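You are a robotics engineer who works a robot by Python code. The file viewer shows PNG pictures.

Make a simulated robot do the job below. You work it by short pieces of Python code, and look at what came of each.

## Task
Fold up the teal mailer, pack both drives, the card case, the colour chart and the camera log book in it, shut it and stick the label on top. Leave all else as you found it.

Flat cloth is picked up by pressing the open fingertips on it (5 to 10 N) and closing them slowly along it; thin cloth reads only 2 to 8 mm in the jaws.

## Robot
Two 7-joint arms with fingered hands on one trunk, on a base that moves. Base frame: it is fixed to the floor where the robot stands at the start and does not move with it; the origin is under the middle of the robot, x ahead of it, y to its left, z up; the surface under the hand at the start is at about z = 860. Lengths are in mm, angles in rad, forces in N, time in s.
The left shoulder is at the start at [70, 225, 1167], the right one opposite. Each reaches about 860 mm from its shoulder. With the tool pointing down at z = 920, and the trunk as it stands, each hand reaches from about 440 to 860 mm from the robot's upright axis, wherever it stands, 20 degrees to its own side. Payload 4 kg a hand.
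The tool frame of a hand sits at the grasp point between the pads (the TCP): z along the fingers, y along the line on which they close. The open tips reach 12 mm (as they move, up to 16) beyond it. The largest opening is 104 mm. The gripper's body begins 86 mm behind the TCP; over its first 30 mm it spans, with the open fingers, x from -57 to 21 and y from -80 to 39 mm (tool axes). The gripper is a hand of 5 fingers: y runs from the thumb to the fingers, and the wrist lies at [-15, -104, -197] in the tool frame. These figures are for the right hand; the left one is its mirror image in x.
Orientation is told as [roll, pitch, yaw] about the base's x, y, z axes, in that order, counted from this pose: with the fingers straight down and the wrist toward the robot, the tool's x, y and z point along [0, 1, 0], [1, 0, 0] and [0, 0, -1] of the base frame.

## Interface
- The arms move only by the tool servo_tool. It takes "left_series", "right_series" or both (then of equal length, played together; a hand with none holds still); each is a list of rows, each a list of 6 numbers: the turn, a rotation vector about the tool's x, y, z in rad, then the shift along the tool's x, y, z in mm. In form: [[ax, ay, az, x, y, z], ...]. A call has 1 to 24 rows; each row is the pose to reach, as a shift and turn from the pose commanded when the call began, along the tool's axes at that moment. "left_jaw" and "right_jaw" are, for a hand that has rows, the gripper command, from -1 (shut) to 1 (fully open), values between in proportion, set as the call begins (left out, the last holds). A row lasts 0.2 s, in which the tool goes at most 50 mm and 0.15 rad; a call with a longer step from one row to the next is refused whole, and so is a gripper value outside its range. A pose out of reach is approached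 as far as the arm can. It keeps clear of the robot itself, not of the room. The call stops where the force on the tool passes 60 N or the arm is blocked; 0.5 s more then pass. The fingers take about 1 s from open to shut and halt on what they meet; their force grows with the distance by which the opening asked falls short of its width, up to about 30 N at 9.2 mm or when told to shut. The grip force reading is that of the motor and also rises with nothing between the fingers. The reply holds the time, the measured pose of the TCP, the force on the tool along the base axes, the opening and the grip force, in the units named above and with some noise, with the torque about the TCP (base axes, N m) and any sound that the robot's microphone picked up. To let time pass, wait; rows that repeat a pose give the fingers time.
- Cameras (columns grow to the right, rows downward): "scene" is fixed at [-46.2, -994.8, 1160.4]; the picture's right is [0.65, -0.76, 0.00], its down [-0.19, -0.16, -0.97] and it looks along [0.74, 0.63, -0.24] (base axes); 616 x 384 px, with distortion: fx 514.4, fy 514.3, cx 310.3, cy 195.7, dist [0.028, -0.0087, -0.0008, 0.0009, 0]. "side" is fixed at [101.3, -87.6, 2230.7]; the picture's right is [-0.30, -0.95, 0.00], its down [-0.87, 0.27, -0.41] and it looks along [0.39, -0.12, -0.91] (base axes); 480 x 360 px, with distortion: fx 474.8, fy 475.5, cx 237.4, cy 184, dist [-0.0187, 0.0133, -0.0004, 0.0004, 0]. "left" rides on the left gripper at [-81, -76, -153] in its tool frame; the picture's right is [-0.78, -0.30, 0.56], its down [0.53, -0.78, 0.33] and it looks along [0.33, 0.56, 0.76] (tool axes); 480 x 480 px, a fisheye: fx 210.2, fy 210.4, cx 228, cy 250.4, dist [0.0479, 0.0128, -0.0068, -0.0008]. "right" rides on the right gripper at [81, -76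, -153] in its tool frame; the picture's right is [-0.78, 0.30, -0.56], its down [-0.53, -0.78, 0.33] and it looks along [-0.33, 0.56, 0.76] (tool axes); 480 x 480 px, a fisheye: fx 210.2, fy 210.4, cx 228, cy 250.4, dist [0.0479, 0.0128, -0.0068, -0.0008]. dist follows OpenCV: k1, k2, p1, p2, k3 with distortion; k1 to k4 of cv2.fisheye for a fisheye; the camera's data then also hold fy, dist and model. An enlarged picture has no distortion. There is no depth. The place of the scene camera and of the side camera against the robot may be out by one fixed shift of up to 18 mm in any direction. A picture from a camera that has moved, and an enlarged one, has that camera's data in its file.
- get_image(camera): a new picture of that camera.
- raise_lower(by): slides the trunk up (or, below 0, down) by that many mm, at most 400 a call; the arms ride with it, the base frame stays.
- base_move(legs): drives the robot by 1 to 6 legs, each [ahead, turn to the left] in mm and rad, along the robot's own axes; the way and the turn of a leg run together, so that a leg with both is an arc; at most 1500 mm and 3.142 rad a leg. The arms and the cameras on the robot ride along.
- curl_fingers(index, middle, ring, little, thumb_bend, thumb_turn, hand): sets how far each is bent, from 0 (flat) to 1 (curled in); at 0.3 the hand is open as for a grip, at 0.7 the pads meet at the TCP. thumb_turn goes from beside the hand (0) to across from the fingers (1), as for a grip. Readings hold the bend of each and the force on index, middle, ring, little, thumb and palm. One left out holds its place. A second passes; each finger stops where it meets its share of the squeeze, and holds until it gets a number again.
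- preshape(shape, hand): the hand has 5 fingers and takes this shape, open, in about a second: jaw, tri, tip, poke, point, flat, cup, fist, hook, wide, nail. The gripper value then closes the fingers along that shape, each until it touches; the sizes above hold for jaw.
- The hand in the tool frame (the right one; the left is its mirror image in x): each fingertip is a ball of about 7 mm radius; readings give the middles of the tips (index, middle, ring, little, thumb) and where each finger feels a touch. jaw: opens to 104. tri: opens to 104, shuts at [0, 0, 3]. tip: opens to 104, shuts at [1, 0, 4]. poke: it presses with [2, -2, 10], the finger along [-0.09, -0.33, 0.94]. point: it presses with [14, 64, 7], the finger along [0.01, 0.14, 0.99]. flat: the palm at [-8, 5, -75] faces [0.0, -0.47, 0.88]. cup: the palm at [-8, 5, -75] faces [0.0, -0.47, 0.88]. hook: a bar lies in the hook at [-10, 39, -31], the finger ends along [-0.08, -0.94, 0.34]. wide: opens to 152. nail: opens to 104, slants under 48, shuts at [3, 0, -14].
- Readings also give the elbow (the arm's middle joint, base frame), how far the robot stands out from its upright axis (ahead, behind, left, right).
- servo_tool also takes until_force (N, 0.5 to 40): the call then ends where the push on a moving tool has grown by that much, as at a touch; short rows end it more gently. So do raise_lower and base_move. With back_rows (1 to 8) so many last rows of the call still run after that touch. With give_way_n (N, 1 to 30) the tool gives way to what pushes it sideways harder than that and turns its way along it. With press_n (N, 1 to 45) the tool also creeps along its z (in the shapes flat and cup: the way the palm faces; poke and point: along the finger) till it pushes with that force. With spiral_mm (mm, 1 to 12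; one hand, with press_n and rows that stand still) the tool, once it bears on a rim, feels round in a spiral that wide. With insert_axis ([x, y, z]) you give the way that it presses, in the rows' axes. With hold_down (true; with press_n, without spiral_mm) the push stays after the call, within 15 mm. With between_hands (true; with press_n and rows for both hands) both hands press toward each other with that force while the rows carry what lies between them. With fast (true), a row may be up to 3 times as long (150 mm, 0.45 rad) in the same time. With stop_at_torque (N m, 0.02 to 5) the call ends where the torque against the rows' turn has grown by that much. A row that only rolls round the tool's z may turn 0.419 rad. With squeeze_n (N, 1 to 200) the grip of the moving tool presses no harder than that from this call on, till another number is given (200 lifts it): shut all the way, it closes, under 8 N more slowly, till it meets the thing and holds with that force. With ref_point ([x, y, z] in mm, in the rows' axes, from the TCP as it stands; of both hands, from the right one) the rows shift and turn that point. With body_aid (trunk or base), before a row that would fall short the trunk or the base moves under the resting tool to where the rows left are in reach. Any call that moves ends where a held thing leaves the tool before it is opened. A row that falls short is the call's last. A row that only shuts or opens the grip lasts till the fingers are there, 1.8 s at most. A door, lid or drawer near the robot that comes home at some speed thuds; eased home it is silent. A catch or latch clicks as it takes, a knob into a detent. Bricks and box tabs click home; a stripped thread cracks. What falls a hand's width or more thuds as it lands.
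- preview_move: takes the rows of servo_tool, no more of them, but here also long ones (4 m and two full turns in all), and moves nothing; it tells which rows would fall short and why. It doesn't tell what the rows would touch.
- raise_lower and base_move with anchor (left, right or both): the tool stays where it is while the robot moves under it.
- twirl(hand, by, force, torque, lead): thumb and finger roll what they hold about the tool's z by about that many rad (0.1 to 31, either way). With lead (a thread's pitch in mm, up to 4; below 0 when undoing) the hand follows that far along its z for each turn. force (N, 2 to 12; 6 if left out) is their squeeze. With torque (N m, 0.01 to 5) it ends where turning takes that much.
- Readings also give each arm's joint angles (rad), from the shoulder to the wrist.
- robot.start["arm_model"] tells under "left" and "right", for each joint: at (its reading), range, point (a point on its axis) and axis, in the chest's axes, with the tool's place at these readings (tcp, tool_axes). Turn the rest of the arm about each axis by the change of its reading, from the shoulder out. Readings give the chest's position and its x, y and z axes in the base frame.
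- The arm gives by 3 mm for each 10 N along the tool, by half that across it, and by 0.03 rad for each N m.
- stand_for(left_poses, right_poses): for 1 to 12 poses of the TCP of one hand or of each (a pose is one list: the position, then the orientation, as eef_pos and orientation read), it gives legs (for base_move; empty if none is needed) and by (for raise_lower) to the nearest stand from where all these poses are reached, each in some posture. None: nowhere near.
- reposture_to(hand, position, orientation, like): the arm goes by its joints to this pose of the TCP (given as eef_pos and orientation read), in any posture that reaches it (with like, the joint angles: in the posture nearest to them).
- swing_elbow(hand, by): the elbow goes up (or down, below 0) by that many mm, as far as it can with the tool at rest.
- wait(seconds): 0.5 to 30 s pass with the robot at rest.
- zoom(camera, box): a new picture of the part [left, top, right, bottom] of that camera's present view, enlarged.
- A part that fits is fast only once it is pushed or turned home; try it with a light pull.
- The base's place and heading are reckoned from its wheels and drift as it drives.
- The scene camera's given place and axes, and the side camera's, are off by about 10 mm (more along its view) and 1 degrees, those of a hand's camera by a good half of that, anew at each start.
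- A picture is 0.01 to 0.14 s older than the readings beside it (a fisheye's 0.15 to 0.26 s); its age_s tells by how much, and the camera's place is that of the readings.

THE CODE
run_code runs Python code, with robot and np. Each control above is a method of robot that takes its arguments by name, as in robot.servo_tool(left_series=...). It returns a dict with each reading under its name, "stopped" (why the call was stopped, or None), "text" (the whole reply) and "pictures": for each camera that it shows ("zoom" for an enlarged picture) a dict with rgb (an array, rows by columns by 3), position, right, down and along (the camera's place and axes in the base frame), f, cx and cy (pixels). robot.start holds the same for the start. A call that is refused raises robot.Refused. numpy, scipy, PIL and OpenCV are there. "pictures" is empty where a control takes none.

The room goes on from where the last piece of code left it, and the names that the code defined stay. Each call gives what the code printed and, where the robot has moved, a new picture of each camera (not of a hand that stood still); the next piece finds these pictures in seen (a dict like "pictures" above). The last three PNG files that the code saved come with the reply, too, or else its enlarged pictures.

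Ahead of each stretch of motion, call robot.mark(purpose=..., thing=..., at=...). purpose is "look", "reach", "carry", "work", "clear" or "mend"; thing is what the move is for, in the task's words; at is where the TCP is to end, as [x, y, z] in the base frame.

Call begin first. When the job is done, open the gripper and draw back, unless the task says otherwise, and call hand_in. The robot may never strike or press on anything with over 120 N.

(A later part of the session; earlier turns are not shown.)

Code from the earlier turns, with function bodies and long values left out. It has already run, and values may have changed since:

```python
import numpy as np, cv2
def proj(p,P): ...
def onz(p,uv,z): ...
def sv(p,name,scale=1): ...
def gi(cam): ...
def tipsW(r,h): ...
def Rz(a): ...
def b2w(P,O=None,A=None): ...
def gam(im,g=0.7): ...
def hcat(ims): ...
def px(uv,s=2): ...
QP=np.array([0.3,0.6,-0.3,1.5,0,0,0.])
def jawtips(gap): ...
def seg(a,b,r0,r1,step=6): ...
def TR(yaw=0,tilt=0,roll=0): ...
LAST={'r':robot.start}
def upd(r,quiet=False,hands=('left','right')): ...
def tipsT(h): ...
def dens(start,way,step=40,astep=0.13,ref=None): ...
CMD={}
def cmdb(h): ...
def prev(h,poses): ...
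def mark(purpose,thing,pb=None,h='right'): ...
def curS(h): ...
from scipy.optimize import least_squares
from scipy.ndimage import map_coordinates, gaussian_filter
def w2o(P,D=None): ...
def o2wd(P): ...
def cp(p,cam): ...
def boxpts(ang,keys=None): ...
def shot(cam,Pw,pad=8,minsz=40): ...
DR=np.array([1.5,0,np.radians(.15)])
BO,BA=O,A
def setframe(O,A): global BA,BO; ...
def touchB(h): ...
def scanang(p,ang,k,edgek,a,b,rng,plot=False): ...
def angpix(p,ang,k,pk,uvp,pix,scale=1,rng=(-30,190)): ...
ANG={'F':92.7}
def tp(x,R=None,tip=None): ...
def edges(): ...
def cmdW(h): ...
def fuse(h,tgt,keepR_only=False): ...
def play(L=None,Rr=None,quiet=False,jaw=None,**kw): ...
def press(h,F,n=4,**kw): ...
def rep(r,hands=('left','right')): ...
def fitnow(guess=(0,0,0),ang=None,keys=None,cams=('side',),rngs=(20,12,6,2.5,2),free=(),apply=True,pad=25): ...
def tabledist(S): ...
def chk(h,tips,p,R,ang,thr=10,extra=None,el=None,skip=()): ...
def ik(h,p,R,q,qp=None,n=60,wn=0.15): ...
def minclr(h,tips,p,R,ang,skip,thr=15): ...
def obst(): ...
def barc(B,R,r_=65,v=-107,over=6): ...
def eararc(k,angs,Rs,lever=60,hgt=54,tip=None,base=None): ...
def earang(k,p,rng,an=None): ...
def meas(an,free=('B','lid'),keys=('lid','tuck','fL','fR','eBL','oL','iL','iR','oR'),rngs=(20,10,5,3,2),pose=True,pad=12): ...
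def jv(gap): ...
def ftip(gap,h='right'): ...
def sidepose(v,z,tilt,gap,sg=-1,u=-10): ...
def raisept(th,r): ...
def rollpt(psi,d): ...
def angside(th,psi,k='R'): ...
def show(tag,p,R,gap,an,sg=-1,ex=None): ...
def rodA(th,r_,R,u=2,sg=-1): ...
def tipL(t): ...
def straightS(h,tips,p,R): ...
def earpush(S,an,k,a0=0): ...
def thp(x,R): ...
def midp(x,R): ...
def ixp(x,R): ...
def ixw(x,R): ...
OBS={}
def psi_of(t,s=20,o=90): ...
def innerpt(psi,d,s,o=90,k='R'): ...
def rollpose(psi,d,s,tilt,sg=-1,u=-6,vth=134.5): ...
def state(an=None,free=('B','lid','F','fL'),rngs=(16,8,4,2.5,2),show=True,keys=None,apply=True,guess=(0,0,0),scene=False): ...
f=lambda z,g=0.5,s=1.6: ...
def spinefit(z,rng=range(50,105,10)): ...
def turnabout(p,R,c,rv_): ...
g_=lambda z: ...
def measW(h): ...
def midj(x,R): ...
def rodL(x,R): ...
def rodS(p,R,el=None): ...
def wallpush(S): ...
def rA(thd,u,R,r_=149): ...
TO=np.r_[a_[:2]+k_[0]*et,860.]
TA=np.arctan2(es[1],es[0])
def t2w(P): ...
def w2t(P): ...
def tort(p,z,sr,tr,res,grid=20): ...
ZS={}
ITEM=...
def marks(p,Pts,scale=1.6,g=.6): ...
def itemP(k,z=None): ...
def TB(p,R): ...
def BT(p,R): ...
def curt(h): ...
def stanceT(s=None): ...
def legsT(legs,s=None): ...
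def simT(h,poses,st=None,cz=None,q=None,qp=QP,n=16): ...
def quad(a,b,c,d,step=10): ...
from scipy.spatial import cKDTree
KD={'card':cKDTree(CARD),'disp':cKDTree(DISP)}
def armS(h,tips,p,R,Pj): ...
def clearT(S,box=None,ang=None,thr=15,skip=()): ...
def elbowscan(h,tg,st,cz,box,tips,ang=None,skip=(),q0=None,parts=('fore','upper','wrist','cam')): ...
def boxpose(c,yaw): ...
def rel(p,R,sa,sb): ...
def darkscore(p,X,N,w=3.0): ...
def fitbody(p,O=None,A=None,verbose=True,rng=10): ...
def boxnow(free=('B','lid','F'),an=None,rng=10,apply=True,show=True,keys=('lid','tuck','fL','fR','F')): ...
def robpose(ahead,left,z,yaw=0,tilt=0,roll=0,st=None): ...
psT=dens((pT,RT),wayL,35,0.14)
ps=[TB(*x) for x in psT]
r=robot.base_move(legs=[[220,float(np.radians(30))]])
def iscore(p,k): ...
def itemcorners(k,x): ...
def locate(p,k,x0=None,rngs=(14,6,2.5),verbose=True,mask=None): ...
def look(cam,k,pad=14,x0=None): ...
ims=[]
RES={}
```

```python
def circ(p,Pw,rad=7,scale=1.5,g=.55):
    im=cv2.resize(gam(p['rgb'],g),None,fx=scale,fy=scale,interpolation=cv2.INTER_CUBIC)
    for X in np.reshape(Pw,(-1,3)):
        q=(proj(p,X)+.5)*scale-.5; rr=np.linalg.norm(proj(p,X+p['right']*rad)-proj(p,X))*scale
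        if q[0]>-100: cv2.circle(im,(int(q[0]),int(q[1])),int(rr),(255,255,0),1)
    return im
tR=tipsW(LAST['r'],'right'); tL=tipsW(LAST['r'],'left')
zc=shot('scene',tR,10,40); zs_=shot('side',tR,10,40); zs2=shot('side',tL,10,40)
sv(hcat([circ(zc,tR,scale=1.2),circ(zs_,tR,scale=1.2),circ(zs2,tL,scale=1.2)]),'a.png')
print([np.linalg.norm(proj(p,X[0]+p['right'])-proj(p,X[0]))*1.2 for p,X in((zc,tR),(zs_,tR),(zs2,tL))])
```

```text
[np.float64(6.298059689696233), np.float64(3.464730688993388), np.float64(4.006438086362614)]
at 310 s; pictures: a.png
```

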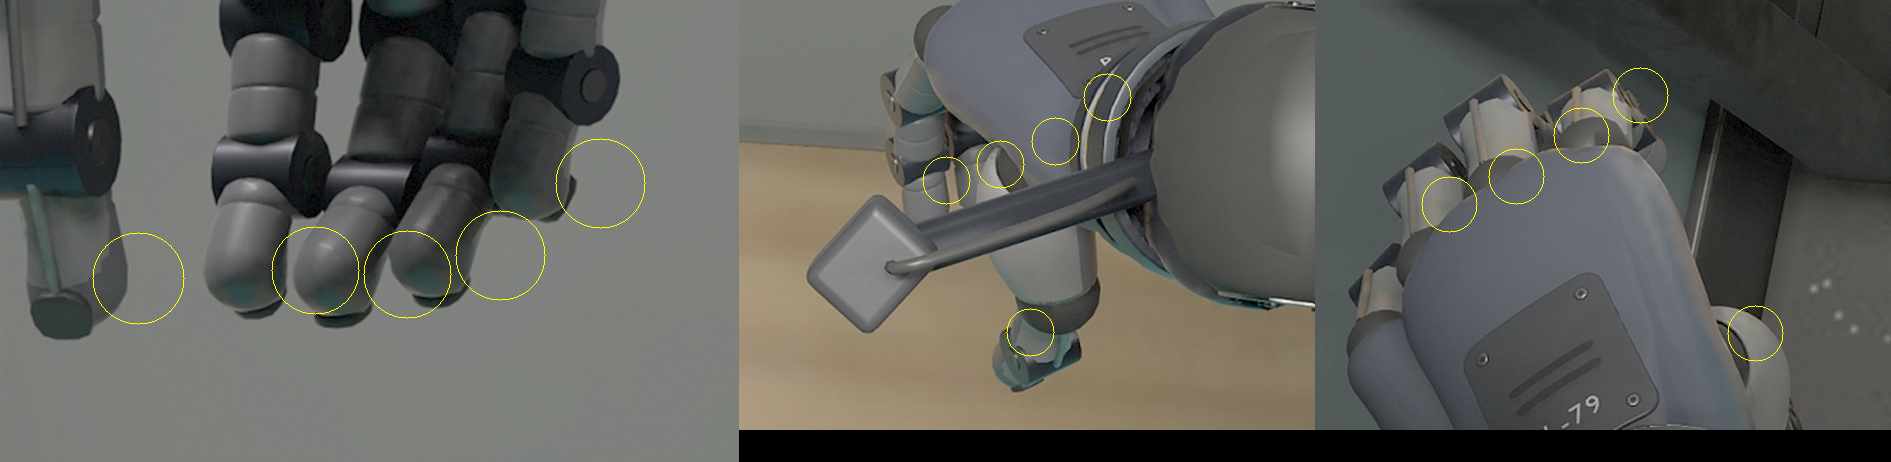

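```python
def drift(shift,at,rot=0.):
    "things at table point 'at' show displaced by 'shift' (table axes) and turned by rot (deg) in the robot's reckoning"
    global DR
    Bw=o2wd(BO); Aw=BA-DR[2]; Pw=np.r_[at[0],at[1],0.]@Rz(TA).T+TO; tgt=t2w([at[0]+shift[0],at[1]+shift[1],0])
    D=np.array([0,0,DR[2]+np.radians(rot)]); d=tgt-w2o(Pw,D); DR=np.array([d[0],d[1],D[2]])
    setframe(w2o(Bw),Aw+DR[2]); print('DR',DR.round(3))
drift((9.8,-4.6),(470,400),-0.4)
CARD=np.vstack([quad((262,553,3),(254,972,3),(405.6,974.6,266),(414.5,556.2,266),6),quad((262,553,3),(254,972,3),(446,975,3),(455.4,556.6,3),8)]+[quad((262,t,3),(445,t,3),(372,t,190),(365,t,190),8) for t in(643,885)]); KD['card']=cKDTree(CARD)
x=locate(look('right','log'),'log'); locate(look('left','back'),'back')
def tipsT_(h): return w2t(tipsW(LAST['r'],h))
def playT(L=None,Rr=None,**kw): return play([TB(*x) for x in L] if L else None,[TB(*x) for x in Rr] if Rr else None,**kw)
def cmdt(h): return BT(*cmdb(h))
def prevT(h,ps): return prev(h,[TB(*x) for x in ps])
def markT(purpose,thing,p): robot.mark(purpose=purpose,thing=thing,at=[float(round(v,1)) for v in t2w(p)])
def simkeep(h,ps,**kw):
    "IK along the path, keeping near the present posture"
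    q=np.array(LAST['r'][h+'_joint angles']); return simT(h,ps,qp=None,**kw)
def show(h,ps,tips,thr=20,skip=(),both=True,every=1):
    s1=simT(h,ps); s2=simkeep(h,ps)
    for i,((p,R),(q,e,Pj),(q2,e2,Pj2)) in enumerate(zip(ps,s1,s2)):
        if i%every and i<len(ps)-1: continue
        print(p.round(),'e%.0f'%e,q.round(1),Pj[3].round(),clearT(armS(h,tips,p,R,Pj),thr=thr,skip=skip)[:2],'| keep e%.0f'%e2,Pj2[3].round(),clearT(armS(h,tips,p,R,Pj2),thr=thr,skip=skip)[:2])
Rg=TR(-2,0.5,2); gl=np.array([558.6,573,30.])
way=[(np.array([520,420,110.]),TR(8,0,4)),(np.array([556,510,52.]),TR(0,0,4)),(gl,Rg,22)]
psT=dens(cmdt('right'),way,40,0.1); show('right',psT,jawtips(82),thr=40)
print(prevT('right',psT)[:80])
```

```text
DR [ 9.1 -5.3 -0. ]
log right [557.5 594.2  -2.3] d [-0.9 -0.7 -0.3] n 48 med 0.28
back left [197.1 929.6 -16.2] d [ 5.4 -2.1 -0.2] n 48 med 0.17
[444. 361. 214.] e0 [ 0.8  1.5 -0.8  2.1  0.9 -1.4  1.2] [308.   2. 396.] [] | keep e0 [308.   2. 396.] []
[463. 376. 188.] e0 [ 0.8  1.4 -0.8  2.   0.8 -1.3  1.3] [316.  20. 376.] [] | keep e0 [316.  20. 376.] []
[482. 391. 162.] e0 [ 0.8  1.3 -0.9  1.9  0.8 -1.3  1.3] [322.  39. 356.] [] | keep e0 [322.  39. 356.] []
[501. 405. 136.] e0 [ 0.8  1.2 -0.9  1.8  0.7 -1.3  1.3] [327.  59. 336.] [] | keep e0 [327.  59. 336.] []
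[520. 420. 110.] e0 [ 0.8  1.1 -0.9  1.7  0.7 -1.3  1.3] [329.  80. 317.] [] | keep e0 [329.  80. 318.] []
[532. 450.  91.] e0 [ 0.8  1.  -0.9  1.6  0.6 -1.3  1.3] [331. 118. 296.] [(28, 'cam', 'card')] | keep e0 [331. 117. 297.] [(28, 'cam', 'card')]
[544. 480.  71.] e0 [ 0.8  0.9 -0.9  1.4  0.5 -1.3  1.3] [329. 157. 280.] [(28, 'cam', 'card'), (31, 'middle', 'wallB')] | keep e0 [331. 156. 282.] [(28, 'cam', 'card'), (31, 'middle', 'wallB')]
[556. 510.  52.] e0 [ 0.9  0.7 -0.9  1.2  0.5 -1.3  1.3] [325. 198. 268.] [(20, 'middle', 'wallB'), (20, 'ring', 'wallB')] | keep e0 [326. 198. 272.] [(20, 'middle', 'wallB'), (20, 'ring', 'wallB')]
[557. 526.  46.] e0 [ 0.9  0.7 -0.9  1.2  0.4 -1.3  1.3] [321. 219. 266.] [(19, 'middle', 'wallB'), (20, 'ring', 'wallB')] | keep e0 [323. 218. 269.] [(19, 'middle', 'wallB'), (20, 'ring', 'wallB')]
[557. 542.  41.] e0 [ 0.9  0.6 -0.9  1.1  0.4 -1.3  1.3] [317. 239. 264.] [(19, 'middle', 'wallB'), (20, 'ring', 'wallB')] | keep e0 [319. 239. 268.] [(19, 'middle', 'wallB'), (20, 'ring', 'wallB')]
[558. 557.  36.] e0 [ 1.   0.6 -0.9  1.   0.4 -1.2  1.3] [311. 261. 264.] [(16, 'fore', 'card'), (16, 'wrist', 'card')] | keep e0 [314. 260. 268.] [(16, 'fore', 'card'), (16, 'wrist', 'card')]
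[559. 573.  30.] e0 [ 1.   0.5 -1.   0.9  0.4 -1.2  1.3] [304. 284. 265.] [(8, 'fore', 'card'), (15, 'wrist', 'card')] | keep e0 [307. 283. 270.] [(8, 'fore', 'card'), (15, 'wrist', 'card')]
every row is in reach
right fingertips at the last pose, as now bent (base frame
at 310 s; pictures: scene, side, 699_zoom.png, 701_zoom.png
```

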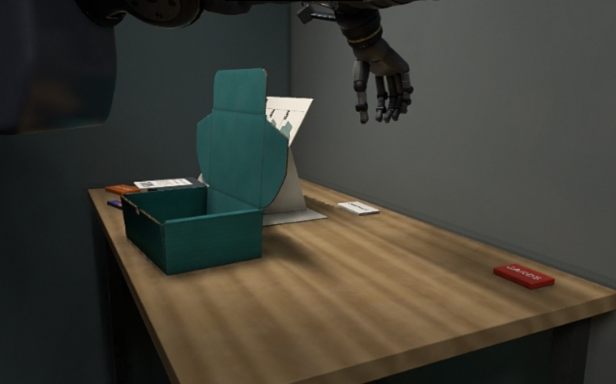

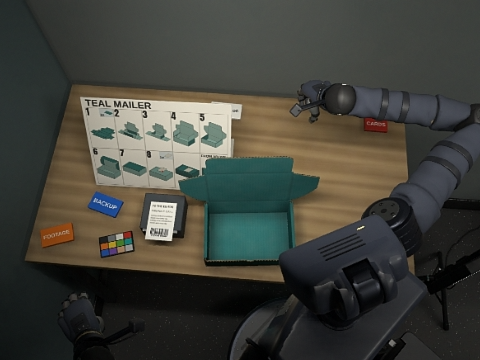

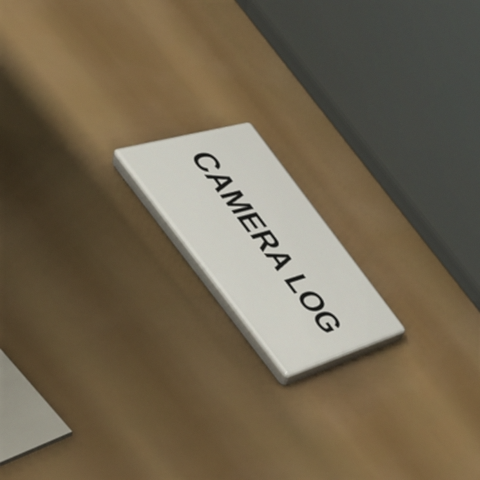

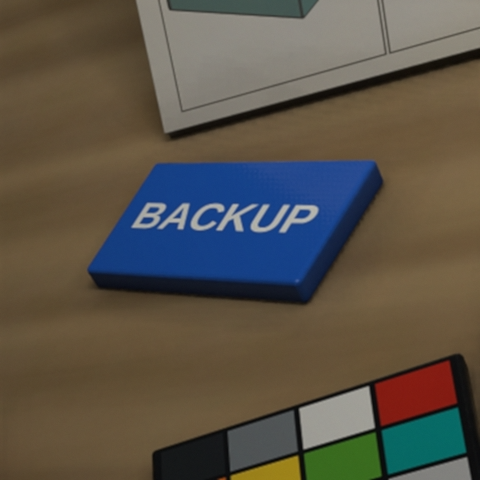

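```python
Rg=TR(-2,0.8,1.5); gl=np.array([558.4,566,26.])
way=[(np.array([522,415,105.]),TR(8,0,4)),(np.array([555,505,42.]),TR(0,0,3)),(gl,Rg,22)]
psT=dens(cmdt('right'),way,40,0.1); show('right',psT[-3:],jawtips(82),thr=30) if False else None
sm=simT('right',psT); print([clearT(armS('right',jawtips(82),p,R,x[2]),thr=30,skip=('wallB',))[:1] for (p,R),x in zip(psT,sm)])
markT('reach','camera log book',gl-[0,0,12])
r=playT(None,psT,jaw={'right':jv(82)})
print(curt('right')[0].round(1),tipsT_('right').round(1).tolist(),w2t(r['right_elbow']).round())
p1=look('right','log'); x=locate(p1,'log')
zc=shot('scene',t2w([[500,540,0],[620,640,60],[500,640,0],[620,540,60]]),6,40)
sv(hcat([marks(p1,t2w(itemcorners('log',x)),1.4),circ(zc,tipsW(r,'right'),scale=1.4)]),'a.png')
```

```text
[[], [], [], [], [], [], [], [], [], [(21, 'fore', 'card')], [(12, 'fore', 'card')]]
t=312.8 stopped=None
  L [-247.1  374.6  230.7] F [-0.6  0.1  0.1] gap 47.8 ff [0.0, 0.0, 0.0, 0.0, 0.0, 0.1] q [ 0.8   1.74 -0.93  2.37  0.96 -0.7   0.83]
  R [441.6  37.1  26.7] F [-0.4 -0.2  0.8] gap 79.8 ff [0.0, 0.0, 0.0, 0.0, 0.0, 0.0] q [ 0.97  0.55 -0.99  0.96  0.39 -1.24  1.35]
[558.7 565.6  26.4] [[606.9, 569.9, 23.4], [606.2, 552.7, 23.1], [605.7, 536.2, 27.4], [606.2, 520.1, 41.6], [510.6, 566.8, 22.4]] [310. 275. 265.]
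log right [558.3 592.7  -2.3] d [-0.1 -2.2 -0.3] n 48 med 0.41
at 313 s; pictures: scene, right, side, a.png
```

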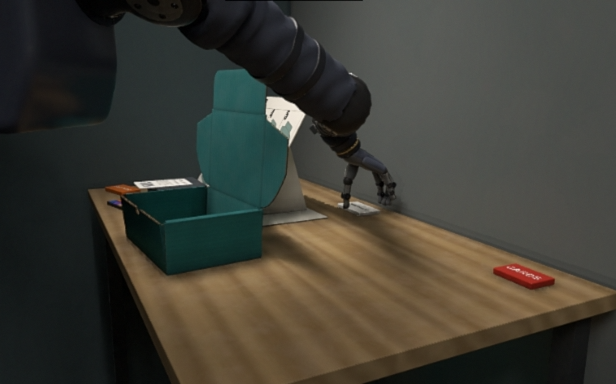

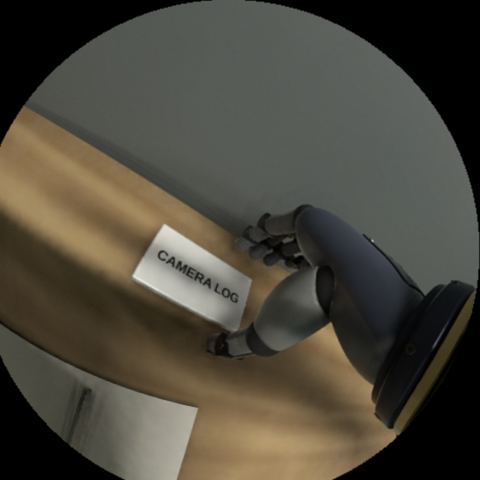

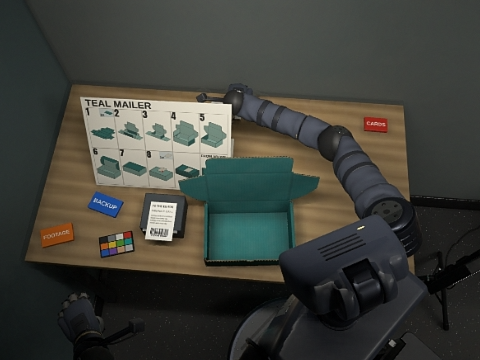

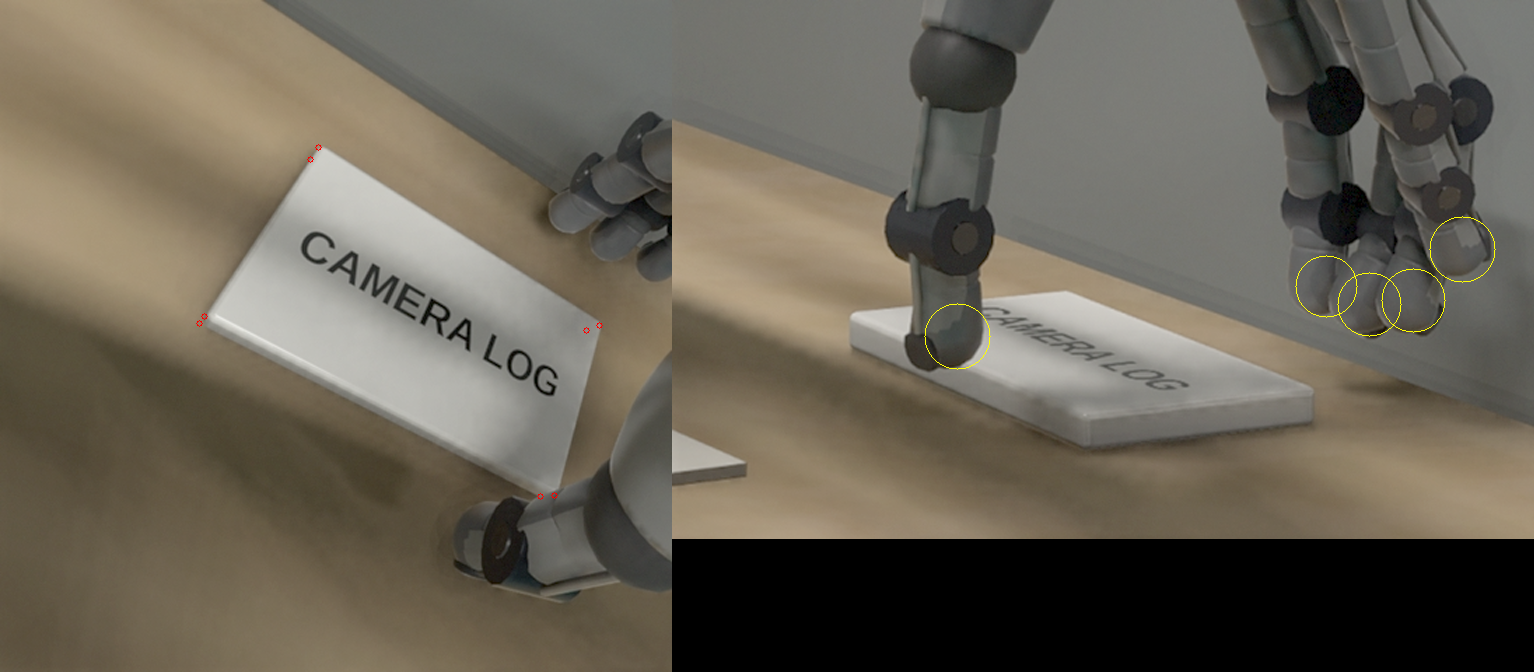

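```python
def downgrip(h,p,R,squeeze=16,pn=5,step=4,uf=3,n=5):
    CMD.pop(h,None); ps=dens(cmdt(h),[(np.array(p,float),R)],step,0.05)
    r=playT(ps if h=='left' else None,ps if h=='right' else None,until_force=uf,quiet=True)
    print('down:',r['stopped'] and r['stopped'][:70],curt(h)[0].round(1),r[h+'_finger forces'],tipsT_(h)[:,2].round(1)); CMD.pop(h,None)
    if not r['stopped']: print('no touch')
    r=press(h,pn,n=n,jaw={h:-1},squeeze_n=squeeze,quiet=True); rep(r,(h,)); CMD.pop(h,None)
    print(curt(h)[0].round(1),tipsT_(h).round(1).tolist(),[None if x is None else w2t(b2w(x)).round(1).tolist() for x in touchB(h)])
    return r
r=downgrip('right',[558.4,567,8],Rg)
p1=look('right','log'); x=locate(p1,'log')
zc=shot('scene',t2w([[500,540,0],[620,640,60],[500,640,0],[620,540,60]]),6,40)
sv(hcat([marks(p1,t2w(itemcorners('log',x)),1.4),circ(zc,tipsW(r,'right'),scale=1.4)]),'a.png')
```

```text
down: stopped in row 5 (right hand): the force on the tool changed by as muc [557.3 568.8   9.9] [0.0, 0.5, 0.1, 0.0, 0.1, 0.0] [ 6.9  6.6 10.9 25.1  5.9]
t=316.6 stopped=None
  R [440.3  39.3  11.6] F [-0.8  0.2  4.9] gap 50.9 ff [7.8, 5.2, 2.3, 0.0, 17.9, 0.0] q [ 0.96  0.52 -0.99  0.9   0.38 -1.2   1.35]
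[557.2 567.7  11.3] [[588.2, 572.4, 8.5], [587.4, 555.8, 7.3], [586.2, 539.0, 11.1], [583.2, 524.7, 22.3], [520.4, 569.5, 7.9]] [[584.6, 572.2, 8.0], [584.0, 556.3, 6.6], [581.4, 538.6, 8.8], None, [524.5, 569.8, 7.1]]
log right [554.  593.9  -4. ] d [-4.4 -1.  -2. ] n 44 med 0.17
at 317 s; pictures: scene, right, side, a.png
```

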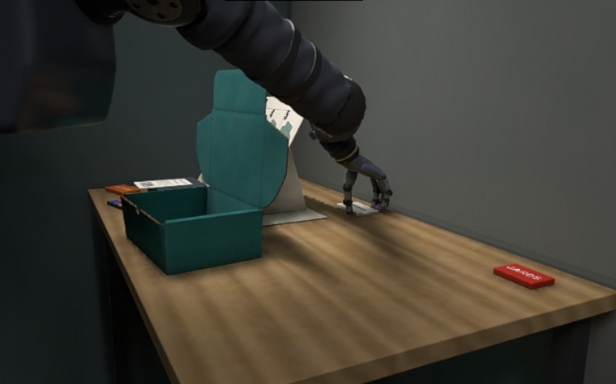

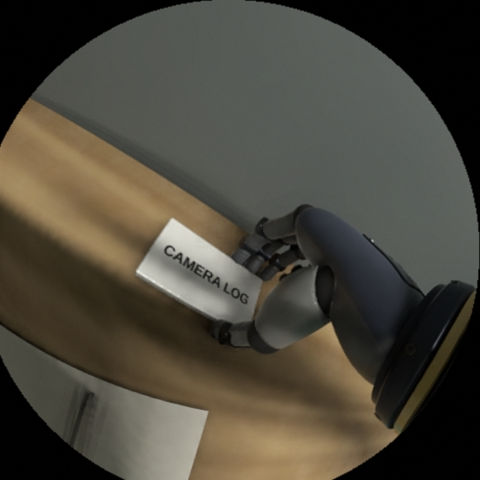

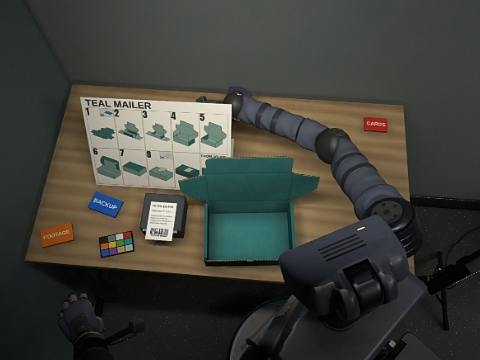

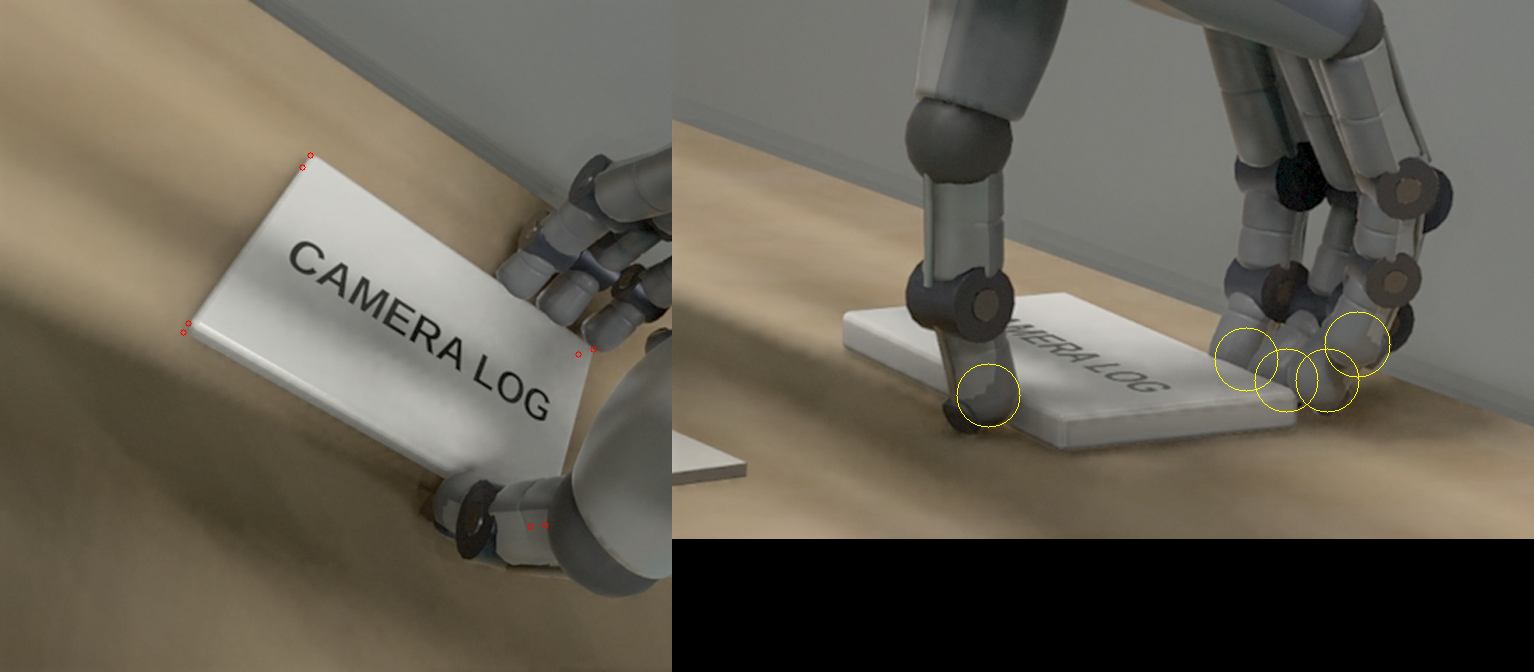

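```python
HELD={}
def sethold(h,k,x,z=0):
    p,R=curt(h); C=itemcorners(k,x)+[0,0,z]; HELD[h]=(k,(C-p)@R); return HELD[h][1]
print(sethold('right','log',x).round(1))
def heldS(h,p,R):
    if h not in HELD: return {}
    C=HELD[h][1]; P=quad(*((C[:4]+C[4:])/2),12); return {'item':np.c_[P@R.T+p,np.full(len(P),3.5)]}
def boxT(): return (*w2t(BO)[:2],np.degrees(BA-TA-DR[2]))
def inbox(u,v,z,yaw=0,tilt=0,roll=0): b=boxT(); return Rz(np.radians(b[2]))@[u,v,z]+[b[0],b[1],0],TR(b[2]+yaw,tilt,roll)
print(boxT(),stanceT())
cz0=LAST['r']['chest position'][2]-860
def evalpath(h,ps,st,cz,q0,tips,held=True):
    sm=simT(h,ps,st,cz,q=q0); e=max(x[1] for x in sm); el=max(x[0][3] for x in sm); w=max(abs(x[0][5]) for x in sm)
    c=sorted(sum([clearT({**armS(h,tips,p,R,x[2]),**(heldS(h,p,R) if held else {})},thr=30,skip=('base','wallB'))[:1] for (p,R),x in list(zip(ps,sm))[::2]],[]))[:1]
    return round(e),round(el,2),round(w,2),c,sm
qA=np.array([.9,1.4,-.8,2.,.8,-1.3,1.2]); tg=tipsT('right')
for legs in ([(0,-30)],[(-60,-30)],[(-100,-30)],[(-60,-40)],[(-100,-20)],[(-130,-25)]):
    st=legsT(legs)
    for cz in (cz0,):
        way=[(np.array([330,140,110.]),TR(0,0,0)),(np.array([150,200,112.]),TR(-5,0,0)),inbox(-6,-200,116,0),inbox(-4,-78,112,0),inbox(0,-78,17,0)]
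        ps=[way[0]]+dens(way[0],way[1:],40); e=evalpath('right',ps,st,cz,qA,tg)
        c=[simT('right',[(np.array([542,105,12.]),TR(-1,0,0))],st,z,q=np.array([.9,.7,-.8,1.,.4,-1.2,1.]),n=60)[0] for z in (cz,303)]
        print(legs,np.round(st),e[:4],'case',[(round(x[1]),x[0][3].round(1)) for x in c])
```

```text
[[ 76.9  26.    6.5]
 [-27.2  22.    3.4]
 [-25.  -34.2   2.9]
 [ 79.1 -30.1   6. ]
 [ 76.7  26.   13.6]
 [-27.4  21.9  10.5]
 [-25.2 -34.3  10. ]
 [ 78.9 -30.2  13.1]]
(np.float64(122.80663946528638), np.float64(485.8361481957287), np.float64(5.567905470140244)) (np.float64(-186.17694912009958), np.float64(272.9468944764513), np.float64(49.60332715343114))
[(0, -30)] [-186.  273.   20.] (110, np.float64(2.49), np.float64(1.99), [(-8, 'little', 'eBR')]) case [(0, np.float64(1.3)), (0, np.float64(1.5))]
[(-60, -30)] [-235.  239.   20.] (23, np.float64(2.49), np.float64(1.99), [(-8, 'little', 'eBR')]) case [(0, np.float64(1.1)), (0, np.float64(1.3))]
[(-100, -30)] [-268.  217.   20.] (9, np.float64(2.43), np.float64(1.99), [(-8, 'little', 'eBR')]) case [(0, np.float64(0.8)), (0, np.float64(1.0))]
[(-60, -40)] [-237.  244.   10.] (11, np.float64(2.43), np.float64(1.99), [(-8, 'little', 'eBR')]) case [(0, np.float64(0.8)), (0, np.float64(1.0))]
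[(-100, -20)] [-263.  210.   30.] (21, np.float64(2.49), np.float64(1.99), [(-8, 'little', 'eBR')]) case [(0, np.float64(1.1)), (0, np.float64(1.3))]
[(-130, -25)] [-289.  195.   25.] (3, np.float64(2.39), np.float64(1.99), [(-8, 'little', 'eBR')]) case [(0, np.float64(0.7)), (0, np.float64(1.0))]
at 317 s; pictures: none, as the robot has not moved
```

```python
for legs in ([(-110,-30)],):
    st=legsT(legs)
    way=[(np.array([300,110,100.]),TR(0,5,0)),inbox(20,-290,100,-6,8),inbox(-6,-225,108,-4,8),inbox(-6,-150,110,-2,8),inbox(-3,-58,108,0,5),inbox(0,-56,60,0,1),inbox(0,-56,17,0,0.8,1.5)]
    ps=[way[0]]+dens(way[0],way[1:],40)
    for qp in (QP,None):
        sm=simT('right',ps,st,cz0,q=np.array([.9,1.3,-.9,2.,.8,-1.3,1.2]),qp=qp); print(np.round(st))
        for (p,R),(q,e,Pj) in zip(ps,sm): print(p.round(),round(e),q.round(2),Pj[3].round(),clearT({**armS('right',tg,p,R,Pj),**heldS('right',p,R)},thr=20,skip=('base',))[:2])
```

```text
[-276.  211.   20.]
[300. 110. 100.] 0 [ 0.7  1.1 -1.1  2.1  0.4 -1.4  1.4] [  78. -199.  297.] []
[268. 132. 100.] 0 [ 0.7  1.  -1.1  2.2  0.3 -1.5  1.4] [  81. -187.  281.] []
[235. 155. 100.] 0 [ 0.7  0.9 -1.1  2.3  0.3 -1.6  1.5] [  84. -169.  263.] []
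[203. 177. 100.] 0 [ 0.7  0.8 -1.1  2.3  0.2 -1.8  1.5] [  88. -145.  242.] []
[171. 199. 100.] 0 [ 0.7  0.7 -1.2  2.4  0.1 -1.9  1.6] [  89. -115.  219.] []
[155. 230. 104.] 0 [ 0.7  0.6 -1.2  2.4  0.  -2.   1.5] [ 94. -78. 203.] []
[139. 261. 108.] 35 [ 0.7  0.5 -1.3  2.3  0.  -2.   1.5] [ 95. -39. 190.] [(15, 'item', 'oR'), (15, 'item', 'sR')]
[135. 299. 109.] 44 [ 0.7  0.4 -1.3  2.2 -0.  -2.   1.5] [ 95.   0. 183.] [(5, 'item', 'iR'), (5, 'item', 'sR')]
[131. 336. 110.] 43 [ 0.7  0.2 -1.3  2.1 -0.1 -2.   1.4] [ 88.  38. 176.] [(7, 'item', 'iR'), (7, 'item', 'sR')]
[129. 367. 109.] 35 [ 0.7  0.1 -1.2  2.  -0.1 -2.   1.4] [ 81.  66. 173.] [(8, 'item', 'iR'), (8, 'item', 'sR')]
[127. 397. 109.] 22 [ 0.7  0.1 -1.2  1.9 -0.1 -2.   1.4] [ 73.  94. 173.] [(10, 'item', 'iR'), (10, 'item', 'sR')]
[125. 428. 108.] 6 [ 0.7 -0.  -1.2  1.8 -0.1 -2.   1.4] [ 68. 120. 178.] []
[127. 429.  84.] 0 [ 0.7 -0.  -1.2  1.8 -0.  -1.9  1.4] [ 64. 114. 172.] [(16, 'little_tip', 'iR'), (16, 'little_tip', 'sR')]
[128. 430.  60.] 0 [ 0.7  0.  -1.2  1.7 -0.  -1.9  1.4] [ 61. 109. 167.] [(12, 'little', 'iR'), (12, 'little', 'sR')]
[128. 430.  38.] 0 [ 0.7  0.  -1.2  1.7 -0.  -1.8  1.4] [ 57. 102. 162.] [(9, 'little', 'iR'), (9, 'little', 'sR')]
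[128. 430.  17.] 0 [ 0.6  0.  -1.3  1.7 -0.1 -1.8  1.5] [ 52.  95. 156.] [(5, 'little', 'iR'), (5, 'little', 'sR')]
[-276.  211.   20.]
[300. 110. 100.] 0 [ 0.8  1.1 -1.1  2.1  0.4 -1.4  1.4] [  79. -199.  300.] []
[268. 132. 100.] 0 [ 0.7  1.  -1.1  2.2  0.3 -1.5  1.4] [  83. -187.  287.] []
[235. 155. 100.] 0 [ 0.7  0.9 -1.1  2.3  0.3 -1.6  1.5] [  88. -170.  269.] []
[203. 177. 100.] 0 [ 0.7  0.8 -1.2  2.3  0.2 -1.8  1.6] [  93. -146.  249.] []
[171. 199. 100.] 0 [ 0.7  0.7 -1.2  2.4  0.1 -1.9  1.6] [  96. -116.  228.] []
[155. 230. 104.] 0 [ 0.7  0.6 -1.3  2.4  0.1 -2.   1.6] [103. -78. 213.] []
[139. 261. 108.] 33 [ 0.8  0.5 -1.3  2.3  0.1 -2.   1.6] [109. -39. 205.] [(15, 'item', 'oR'), (15, 'item', 'sR')]
[135. 299. 109.] 41 [ 0.8  0.4 -1.4  2.2  0.1 -2.   1.6] [117.   0. 207.] [(5, 'item', 'iR'), (5, 'item', 'sR')]
[131. 336. 110.] 40 [ 0.9  0.3 -1.4  2.1  0.1 -2.   1.6] [123.  38. 213.] [(7, 'item', 'iR'), (7, 'item', 'sR')]
[129. 367. 109.] 27 [ 0.9  0.2 -1.4  2.   0.2 -2.   1.7] [127.  66. 223.] [(8, 'item', 'iR'), (8, 'item', 'sR')]
[127. 397. 109.] 11 [ 0.9  0.1 -1.4  1.9  0.2 -2.   1.7] [127.  93. 230.] [(10, 'item', 'iR'), (10, 'item', 'sR')]
[125. 428. 108.] 0 [ 1.   0.  -1.4  1.8  0.2 -2.   1.7] [121. 119. 234.] []
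[127. 429.  84.] 0 [ 0.9  0.1 -1.4  1.8  0.2 -1.9  1.7] [117. 114. 225.] [(16, 'little_tip', 'iR'), (16, 'little_tip', 'sR')]
[128. 430.  60.] 0 [ 0.9  0.1 -1.4  1.7  0.2 -1.9  1.7] [112. 110. 218.] [(12, 'little', 'iR'), (12, 'little', 'sR')]
[128. 430.  38.] 0 [ 0.9  0.1 -1.5  1.7  0.2 -1.8  1.7] [108. 104. 210.] [(9, 'little', 'iR'), (9, 'little', 'sR')]
[128. 430.  17.] 0 [ 0.8  0.1 -1.5  1.7  0.2 -1.7  1.7] [103.  99. 203.] [(5, 'little', 'iR'), (5, 'little', 'sR')]
at 317 s; pictures: none, as the robot has not moved
```

```python
import inspect
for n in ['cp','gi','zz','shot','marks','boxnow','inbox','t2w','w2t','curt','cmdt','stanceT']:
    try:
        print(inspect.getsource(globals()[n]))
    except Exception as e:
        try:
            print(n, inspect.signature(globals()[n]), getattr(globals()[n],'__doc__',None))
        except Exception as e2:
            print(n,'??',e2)
print(ANG, boxT(), stanceT(), curt('right'), curt('left'))
print(LAST['r']['text'])
sd=gi('side'); sc_=gi('scene'); rr=gi('right'); ll=gi('left')
sv(hcat([sd['rgb'],sc_['rgb']]),'a.png') if False else None
```

```text
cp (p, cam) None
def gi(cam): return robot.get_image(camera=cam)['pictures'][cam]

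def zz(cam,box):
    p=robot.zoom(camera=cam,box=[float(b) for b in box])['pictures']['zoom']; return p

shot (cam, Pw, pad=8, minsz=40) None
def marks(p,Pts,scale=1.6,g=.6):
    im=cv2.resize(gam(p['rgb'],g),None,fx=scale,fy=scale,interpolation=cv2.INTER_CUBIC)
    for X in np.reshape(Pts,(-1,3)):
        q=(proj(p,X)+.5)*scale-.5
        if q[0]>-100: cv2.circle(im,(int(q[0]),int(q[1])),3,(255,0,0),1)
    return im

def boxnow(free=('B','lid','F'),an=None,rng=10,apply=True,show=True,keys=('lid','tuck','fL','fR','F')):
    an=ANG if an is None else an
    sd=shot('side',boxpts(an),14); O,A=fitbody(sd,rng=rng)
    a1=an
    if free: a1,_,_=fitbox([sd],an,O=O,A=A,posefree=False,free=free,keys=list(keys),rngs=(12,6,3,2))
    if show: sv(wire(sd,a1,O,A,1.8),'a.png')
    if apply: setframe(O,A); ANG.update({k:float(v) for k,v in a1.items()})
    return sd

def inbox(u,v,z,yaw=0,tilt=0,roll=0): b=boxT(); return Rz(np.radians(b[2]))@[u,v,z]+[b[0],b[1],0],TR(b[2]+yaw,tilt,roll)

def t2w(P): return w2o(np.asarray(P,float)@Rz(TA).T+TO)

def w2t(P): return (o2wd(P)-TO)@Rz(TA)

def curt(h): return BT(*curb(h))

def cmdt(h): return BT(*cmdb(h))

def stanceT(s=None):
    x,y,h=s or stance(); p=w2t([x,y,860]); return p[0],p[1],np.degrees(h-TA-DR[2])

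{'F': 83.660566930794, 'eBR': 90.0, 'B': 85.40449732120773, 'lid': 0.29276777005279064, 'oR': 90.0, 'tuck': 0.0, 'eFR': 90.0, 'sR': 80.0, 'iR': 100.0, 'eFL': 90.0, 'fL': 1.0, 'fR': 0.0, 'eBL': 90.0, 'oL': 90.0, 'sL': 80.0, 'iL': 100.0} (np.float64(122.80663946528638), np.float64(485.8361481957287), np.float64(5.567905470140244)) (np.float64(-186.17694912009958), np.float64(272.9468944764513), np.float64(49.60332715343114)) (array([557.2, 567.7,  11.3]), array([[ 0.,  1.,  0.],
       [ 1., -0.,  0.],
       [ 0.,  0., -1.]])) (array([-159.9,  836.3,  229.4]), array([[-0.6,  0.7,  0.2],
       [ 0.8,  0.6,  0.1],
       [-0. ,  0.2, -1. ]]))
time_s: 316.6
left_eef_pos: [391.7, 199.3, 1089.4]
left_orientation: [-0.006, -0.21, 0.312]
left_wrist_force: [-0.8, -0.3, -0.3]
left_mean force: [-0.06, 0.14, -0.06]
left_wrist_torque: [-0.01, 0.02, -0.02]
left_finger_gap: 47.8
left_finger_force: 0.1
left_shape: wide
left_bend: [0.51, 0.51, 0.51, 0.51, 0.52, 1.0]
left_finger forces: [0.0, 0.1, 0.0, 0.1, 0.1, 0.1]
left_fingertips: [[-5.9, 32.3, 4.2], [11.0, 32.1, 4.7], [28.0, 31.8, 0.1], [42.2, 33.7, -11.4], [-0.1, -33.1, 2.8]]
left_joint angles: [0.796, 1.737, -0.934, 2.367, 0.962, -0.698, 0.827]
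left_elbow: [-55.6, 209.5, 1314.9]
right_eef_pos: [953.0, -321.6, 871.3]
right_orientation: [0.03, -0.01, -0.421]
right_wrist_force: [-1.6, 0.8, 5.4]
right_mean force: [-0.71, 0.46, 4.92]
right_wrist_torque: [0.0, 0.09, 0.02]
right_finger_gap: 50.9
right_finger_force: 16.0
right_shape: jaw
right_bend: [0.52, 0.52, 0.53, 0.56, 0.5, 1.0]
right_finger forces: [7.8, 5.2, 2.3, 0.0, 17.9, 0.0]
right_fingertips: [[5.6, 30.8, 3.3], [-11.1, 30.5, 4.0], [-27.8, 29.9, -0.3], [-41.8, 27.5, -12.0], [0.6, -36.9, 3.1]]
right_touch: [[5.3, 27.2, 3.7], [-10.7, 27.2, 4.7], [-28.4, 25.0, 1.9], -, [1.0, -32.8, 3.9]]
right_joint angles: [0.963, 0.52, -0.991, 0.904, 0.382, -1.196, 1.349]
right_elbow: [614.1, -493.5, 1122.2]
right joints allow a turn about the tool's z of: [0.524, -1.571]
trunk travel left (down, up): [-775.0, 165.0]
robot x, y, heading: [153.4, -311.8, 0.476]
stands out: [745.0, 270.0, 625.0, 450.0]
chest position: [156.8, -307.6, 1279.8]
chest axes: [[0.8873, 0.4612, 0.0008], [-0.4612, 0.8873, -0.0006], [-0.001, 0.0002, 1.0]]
at 317 s; pictures: none, as the robot has not moved
```

```python
from PIL import Image
Image.fromarray(cv2.resize(gam(sd['rgb'],.7),None,fx=2.2,fy=2.2,interpolation=cv2.INTER_CUBIC)).save('a.png')
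Image.fromarray(cv2.resize(gam(sc_['rgb'],.7),None,fx=1.8,fy=1.8,interpolation=cv2.INTER_CUBIC)).save('b.png')
Image.fromarray(cv2.resize(gam(rr['rgb'],.7),None,fx=1.8,fy=1.8,interpolation=cv2.INTER_CUBIC)).save('c.png')
print(KD.keys(), QP)
```

```text
dict_keys(['card', 'disp']) [ 0.8  0.8 -0.9  1.5  0.   0.   0. ]
at 317 s; pictures: a.png, b.png, c.png
```

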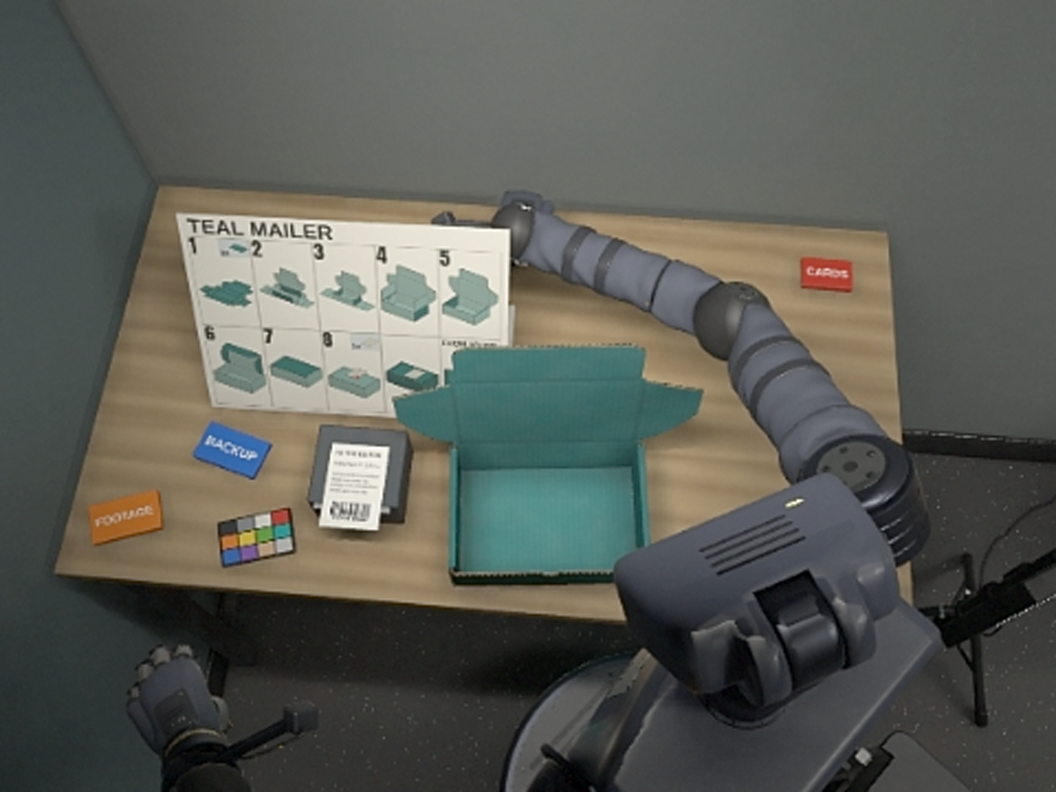

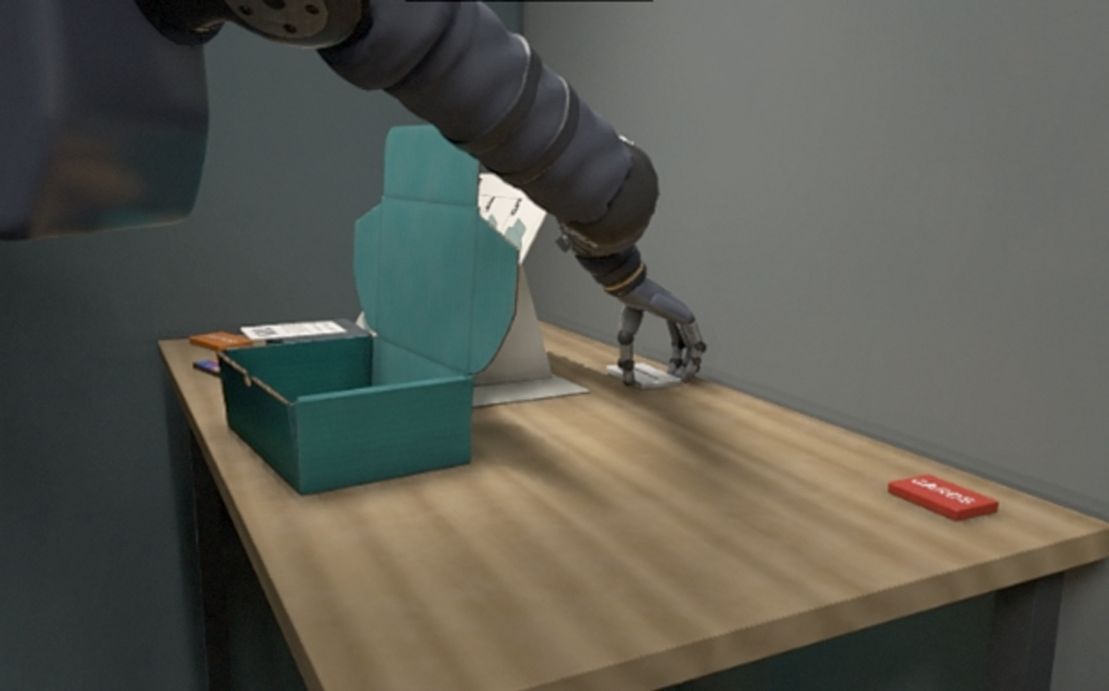

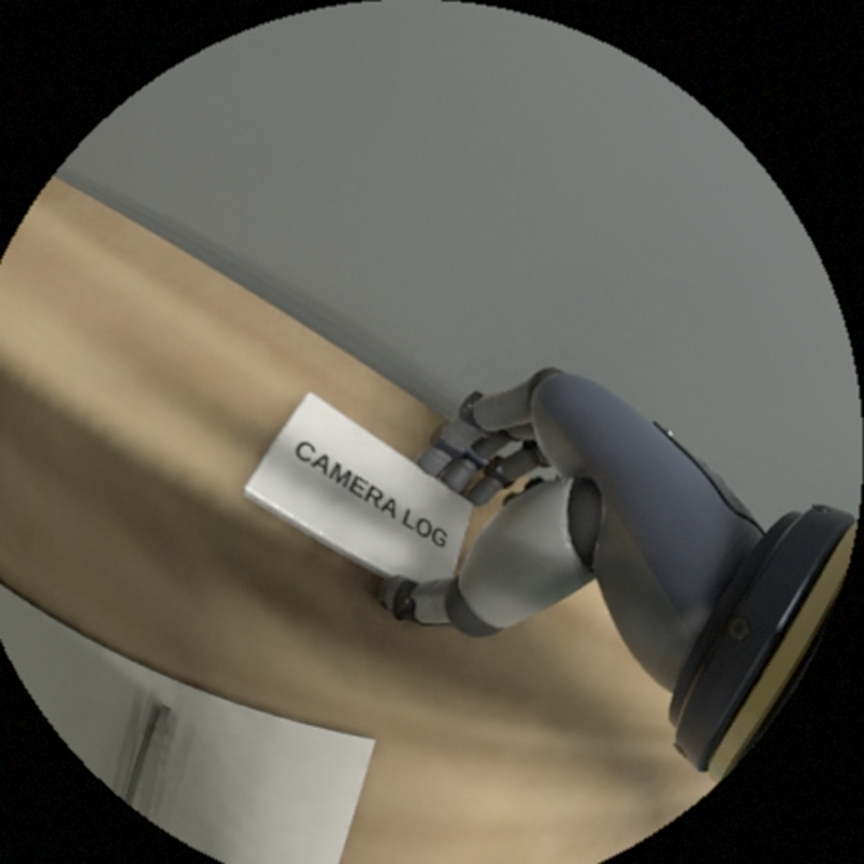

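```python
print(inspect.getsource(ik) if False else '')
r=LAST['r']; tipsR=np.array(r['right_fingertips']); q0=np.array(r['right_joint angles'])
print(tipsR, r['chest position'][2]-860)
p0,R0=curt('right')
def pathin(v,tilt=0,z=112):
    return [inbox(-5,-330,z,0,tilt),inbox(-5,v-60,z,0,tilt),inbox(0,v,z-8,0,tilt),inbox(0,v,15,0,0)]
for st in [(-276,211,20),(-300,250,15),(-330,200,20),(-280,280,10),(-290,330,0),(-300,400,-10)]:
  for cz in (418,480,540):
    start=(np.array([300,110,100.]),TR(0,0))
    ps=dens(start,pathin(-54),40,0.13)
    qs=simT('right',[start],st,cz,q=q0,n=60)[0][0]
    e=evalpath('right',ps,st,cz,qs,tipsR)
    cs=simT('right',[(np.array([541,96,10.]),TR(-1,0.8,1.5))],st,cz,q=q0,n=60)[0]
    print(st,cz,e[:4],'case e%.0f'%cs[1],cs[0].round(1))
```

```text
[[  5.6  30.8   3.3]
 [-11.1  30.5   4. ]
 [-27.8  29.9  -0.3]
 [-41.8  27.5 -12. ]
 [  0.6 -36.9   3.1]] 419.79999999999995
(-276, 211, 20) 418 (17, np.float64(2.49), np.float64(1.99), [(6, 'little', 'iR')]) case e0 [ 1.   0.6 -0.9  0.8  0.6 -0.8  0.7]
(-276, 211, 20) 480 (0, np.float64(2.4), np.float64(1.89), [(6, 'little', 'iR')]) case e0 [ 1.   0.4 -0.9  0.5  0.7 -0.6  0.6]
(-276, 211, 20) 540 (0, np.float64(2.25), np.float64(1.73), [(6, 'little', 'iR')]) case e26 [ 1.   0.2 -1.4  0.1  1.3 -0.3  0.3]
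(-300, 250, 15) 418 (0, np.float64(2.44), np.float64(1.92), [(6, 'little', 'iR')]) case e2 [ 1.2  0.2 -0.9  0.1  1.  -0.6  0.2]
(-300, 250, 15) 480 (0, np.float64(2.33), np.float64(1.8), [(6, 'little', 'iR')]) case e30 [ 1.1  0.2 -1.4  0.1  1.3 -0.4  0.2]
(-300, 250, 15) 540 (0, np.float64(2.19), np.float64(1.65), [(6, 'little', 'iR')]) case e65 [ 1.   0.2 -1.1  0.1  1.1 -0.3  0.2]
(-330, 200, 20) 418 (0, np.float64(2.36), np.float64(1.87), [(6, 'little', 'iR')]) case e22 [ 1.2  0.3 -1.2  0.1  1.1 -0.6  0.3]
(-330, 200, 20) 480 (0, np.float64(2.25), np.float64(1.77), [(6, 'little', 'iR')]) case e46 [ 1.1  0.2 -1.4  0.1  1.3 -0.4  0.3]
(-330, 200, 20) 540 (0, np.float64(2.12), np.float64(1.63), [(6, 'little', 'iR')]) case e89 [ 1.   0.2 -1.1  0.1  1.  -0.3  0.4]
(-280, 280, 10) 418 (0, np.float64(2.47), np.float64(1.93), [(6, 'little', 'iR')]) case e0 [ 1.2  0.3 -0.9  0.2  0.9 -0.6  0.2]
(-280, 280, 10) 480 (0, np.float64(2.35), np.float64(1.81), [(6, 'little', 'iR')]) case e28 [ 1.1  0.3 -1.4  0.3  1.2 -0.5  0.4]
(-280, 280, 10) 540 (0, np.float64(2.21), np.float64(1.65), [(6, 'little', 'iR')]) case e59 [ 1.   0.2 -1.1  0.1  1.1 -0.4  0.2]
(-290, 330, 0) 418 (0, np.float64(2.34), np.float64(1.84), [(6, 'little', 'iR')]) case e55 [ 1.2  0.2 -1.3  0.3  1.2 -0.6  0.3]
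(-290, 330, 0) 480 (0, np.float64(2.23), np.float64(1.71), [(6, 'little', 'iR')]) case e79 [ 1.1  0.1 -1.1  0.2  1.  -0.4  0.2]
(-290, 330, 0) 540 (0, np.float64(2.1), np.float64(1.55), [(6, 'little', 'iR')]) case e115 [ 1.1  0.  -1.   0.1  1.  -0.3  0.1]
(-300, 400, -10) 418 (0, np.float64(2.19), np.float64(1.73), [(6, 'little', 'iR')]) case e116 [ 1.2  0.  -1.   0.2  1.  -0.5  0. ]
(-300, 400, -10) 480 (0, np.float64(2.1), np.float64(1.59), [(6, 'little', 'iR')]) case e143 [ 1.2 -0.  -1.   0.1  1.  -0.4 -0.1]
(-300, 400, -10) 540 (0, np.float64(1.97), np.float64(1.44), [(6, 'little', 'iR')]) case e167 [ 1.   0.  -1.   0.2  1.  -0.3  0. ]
at 317 s; pictures: none, as the robot has not moved
```

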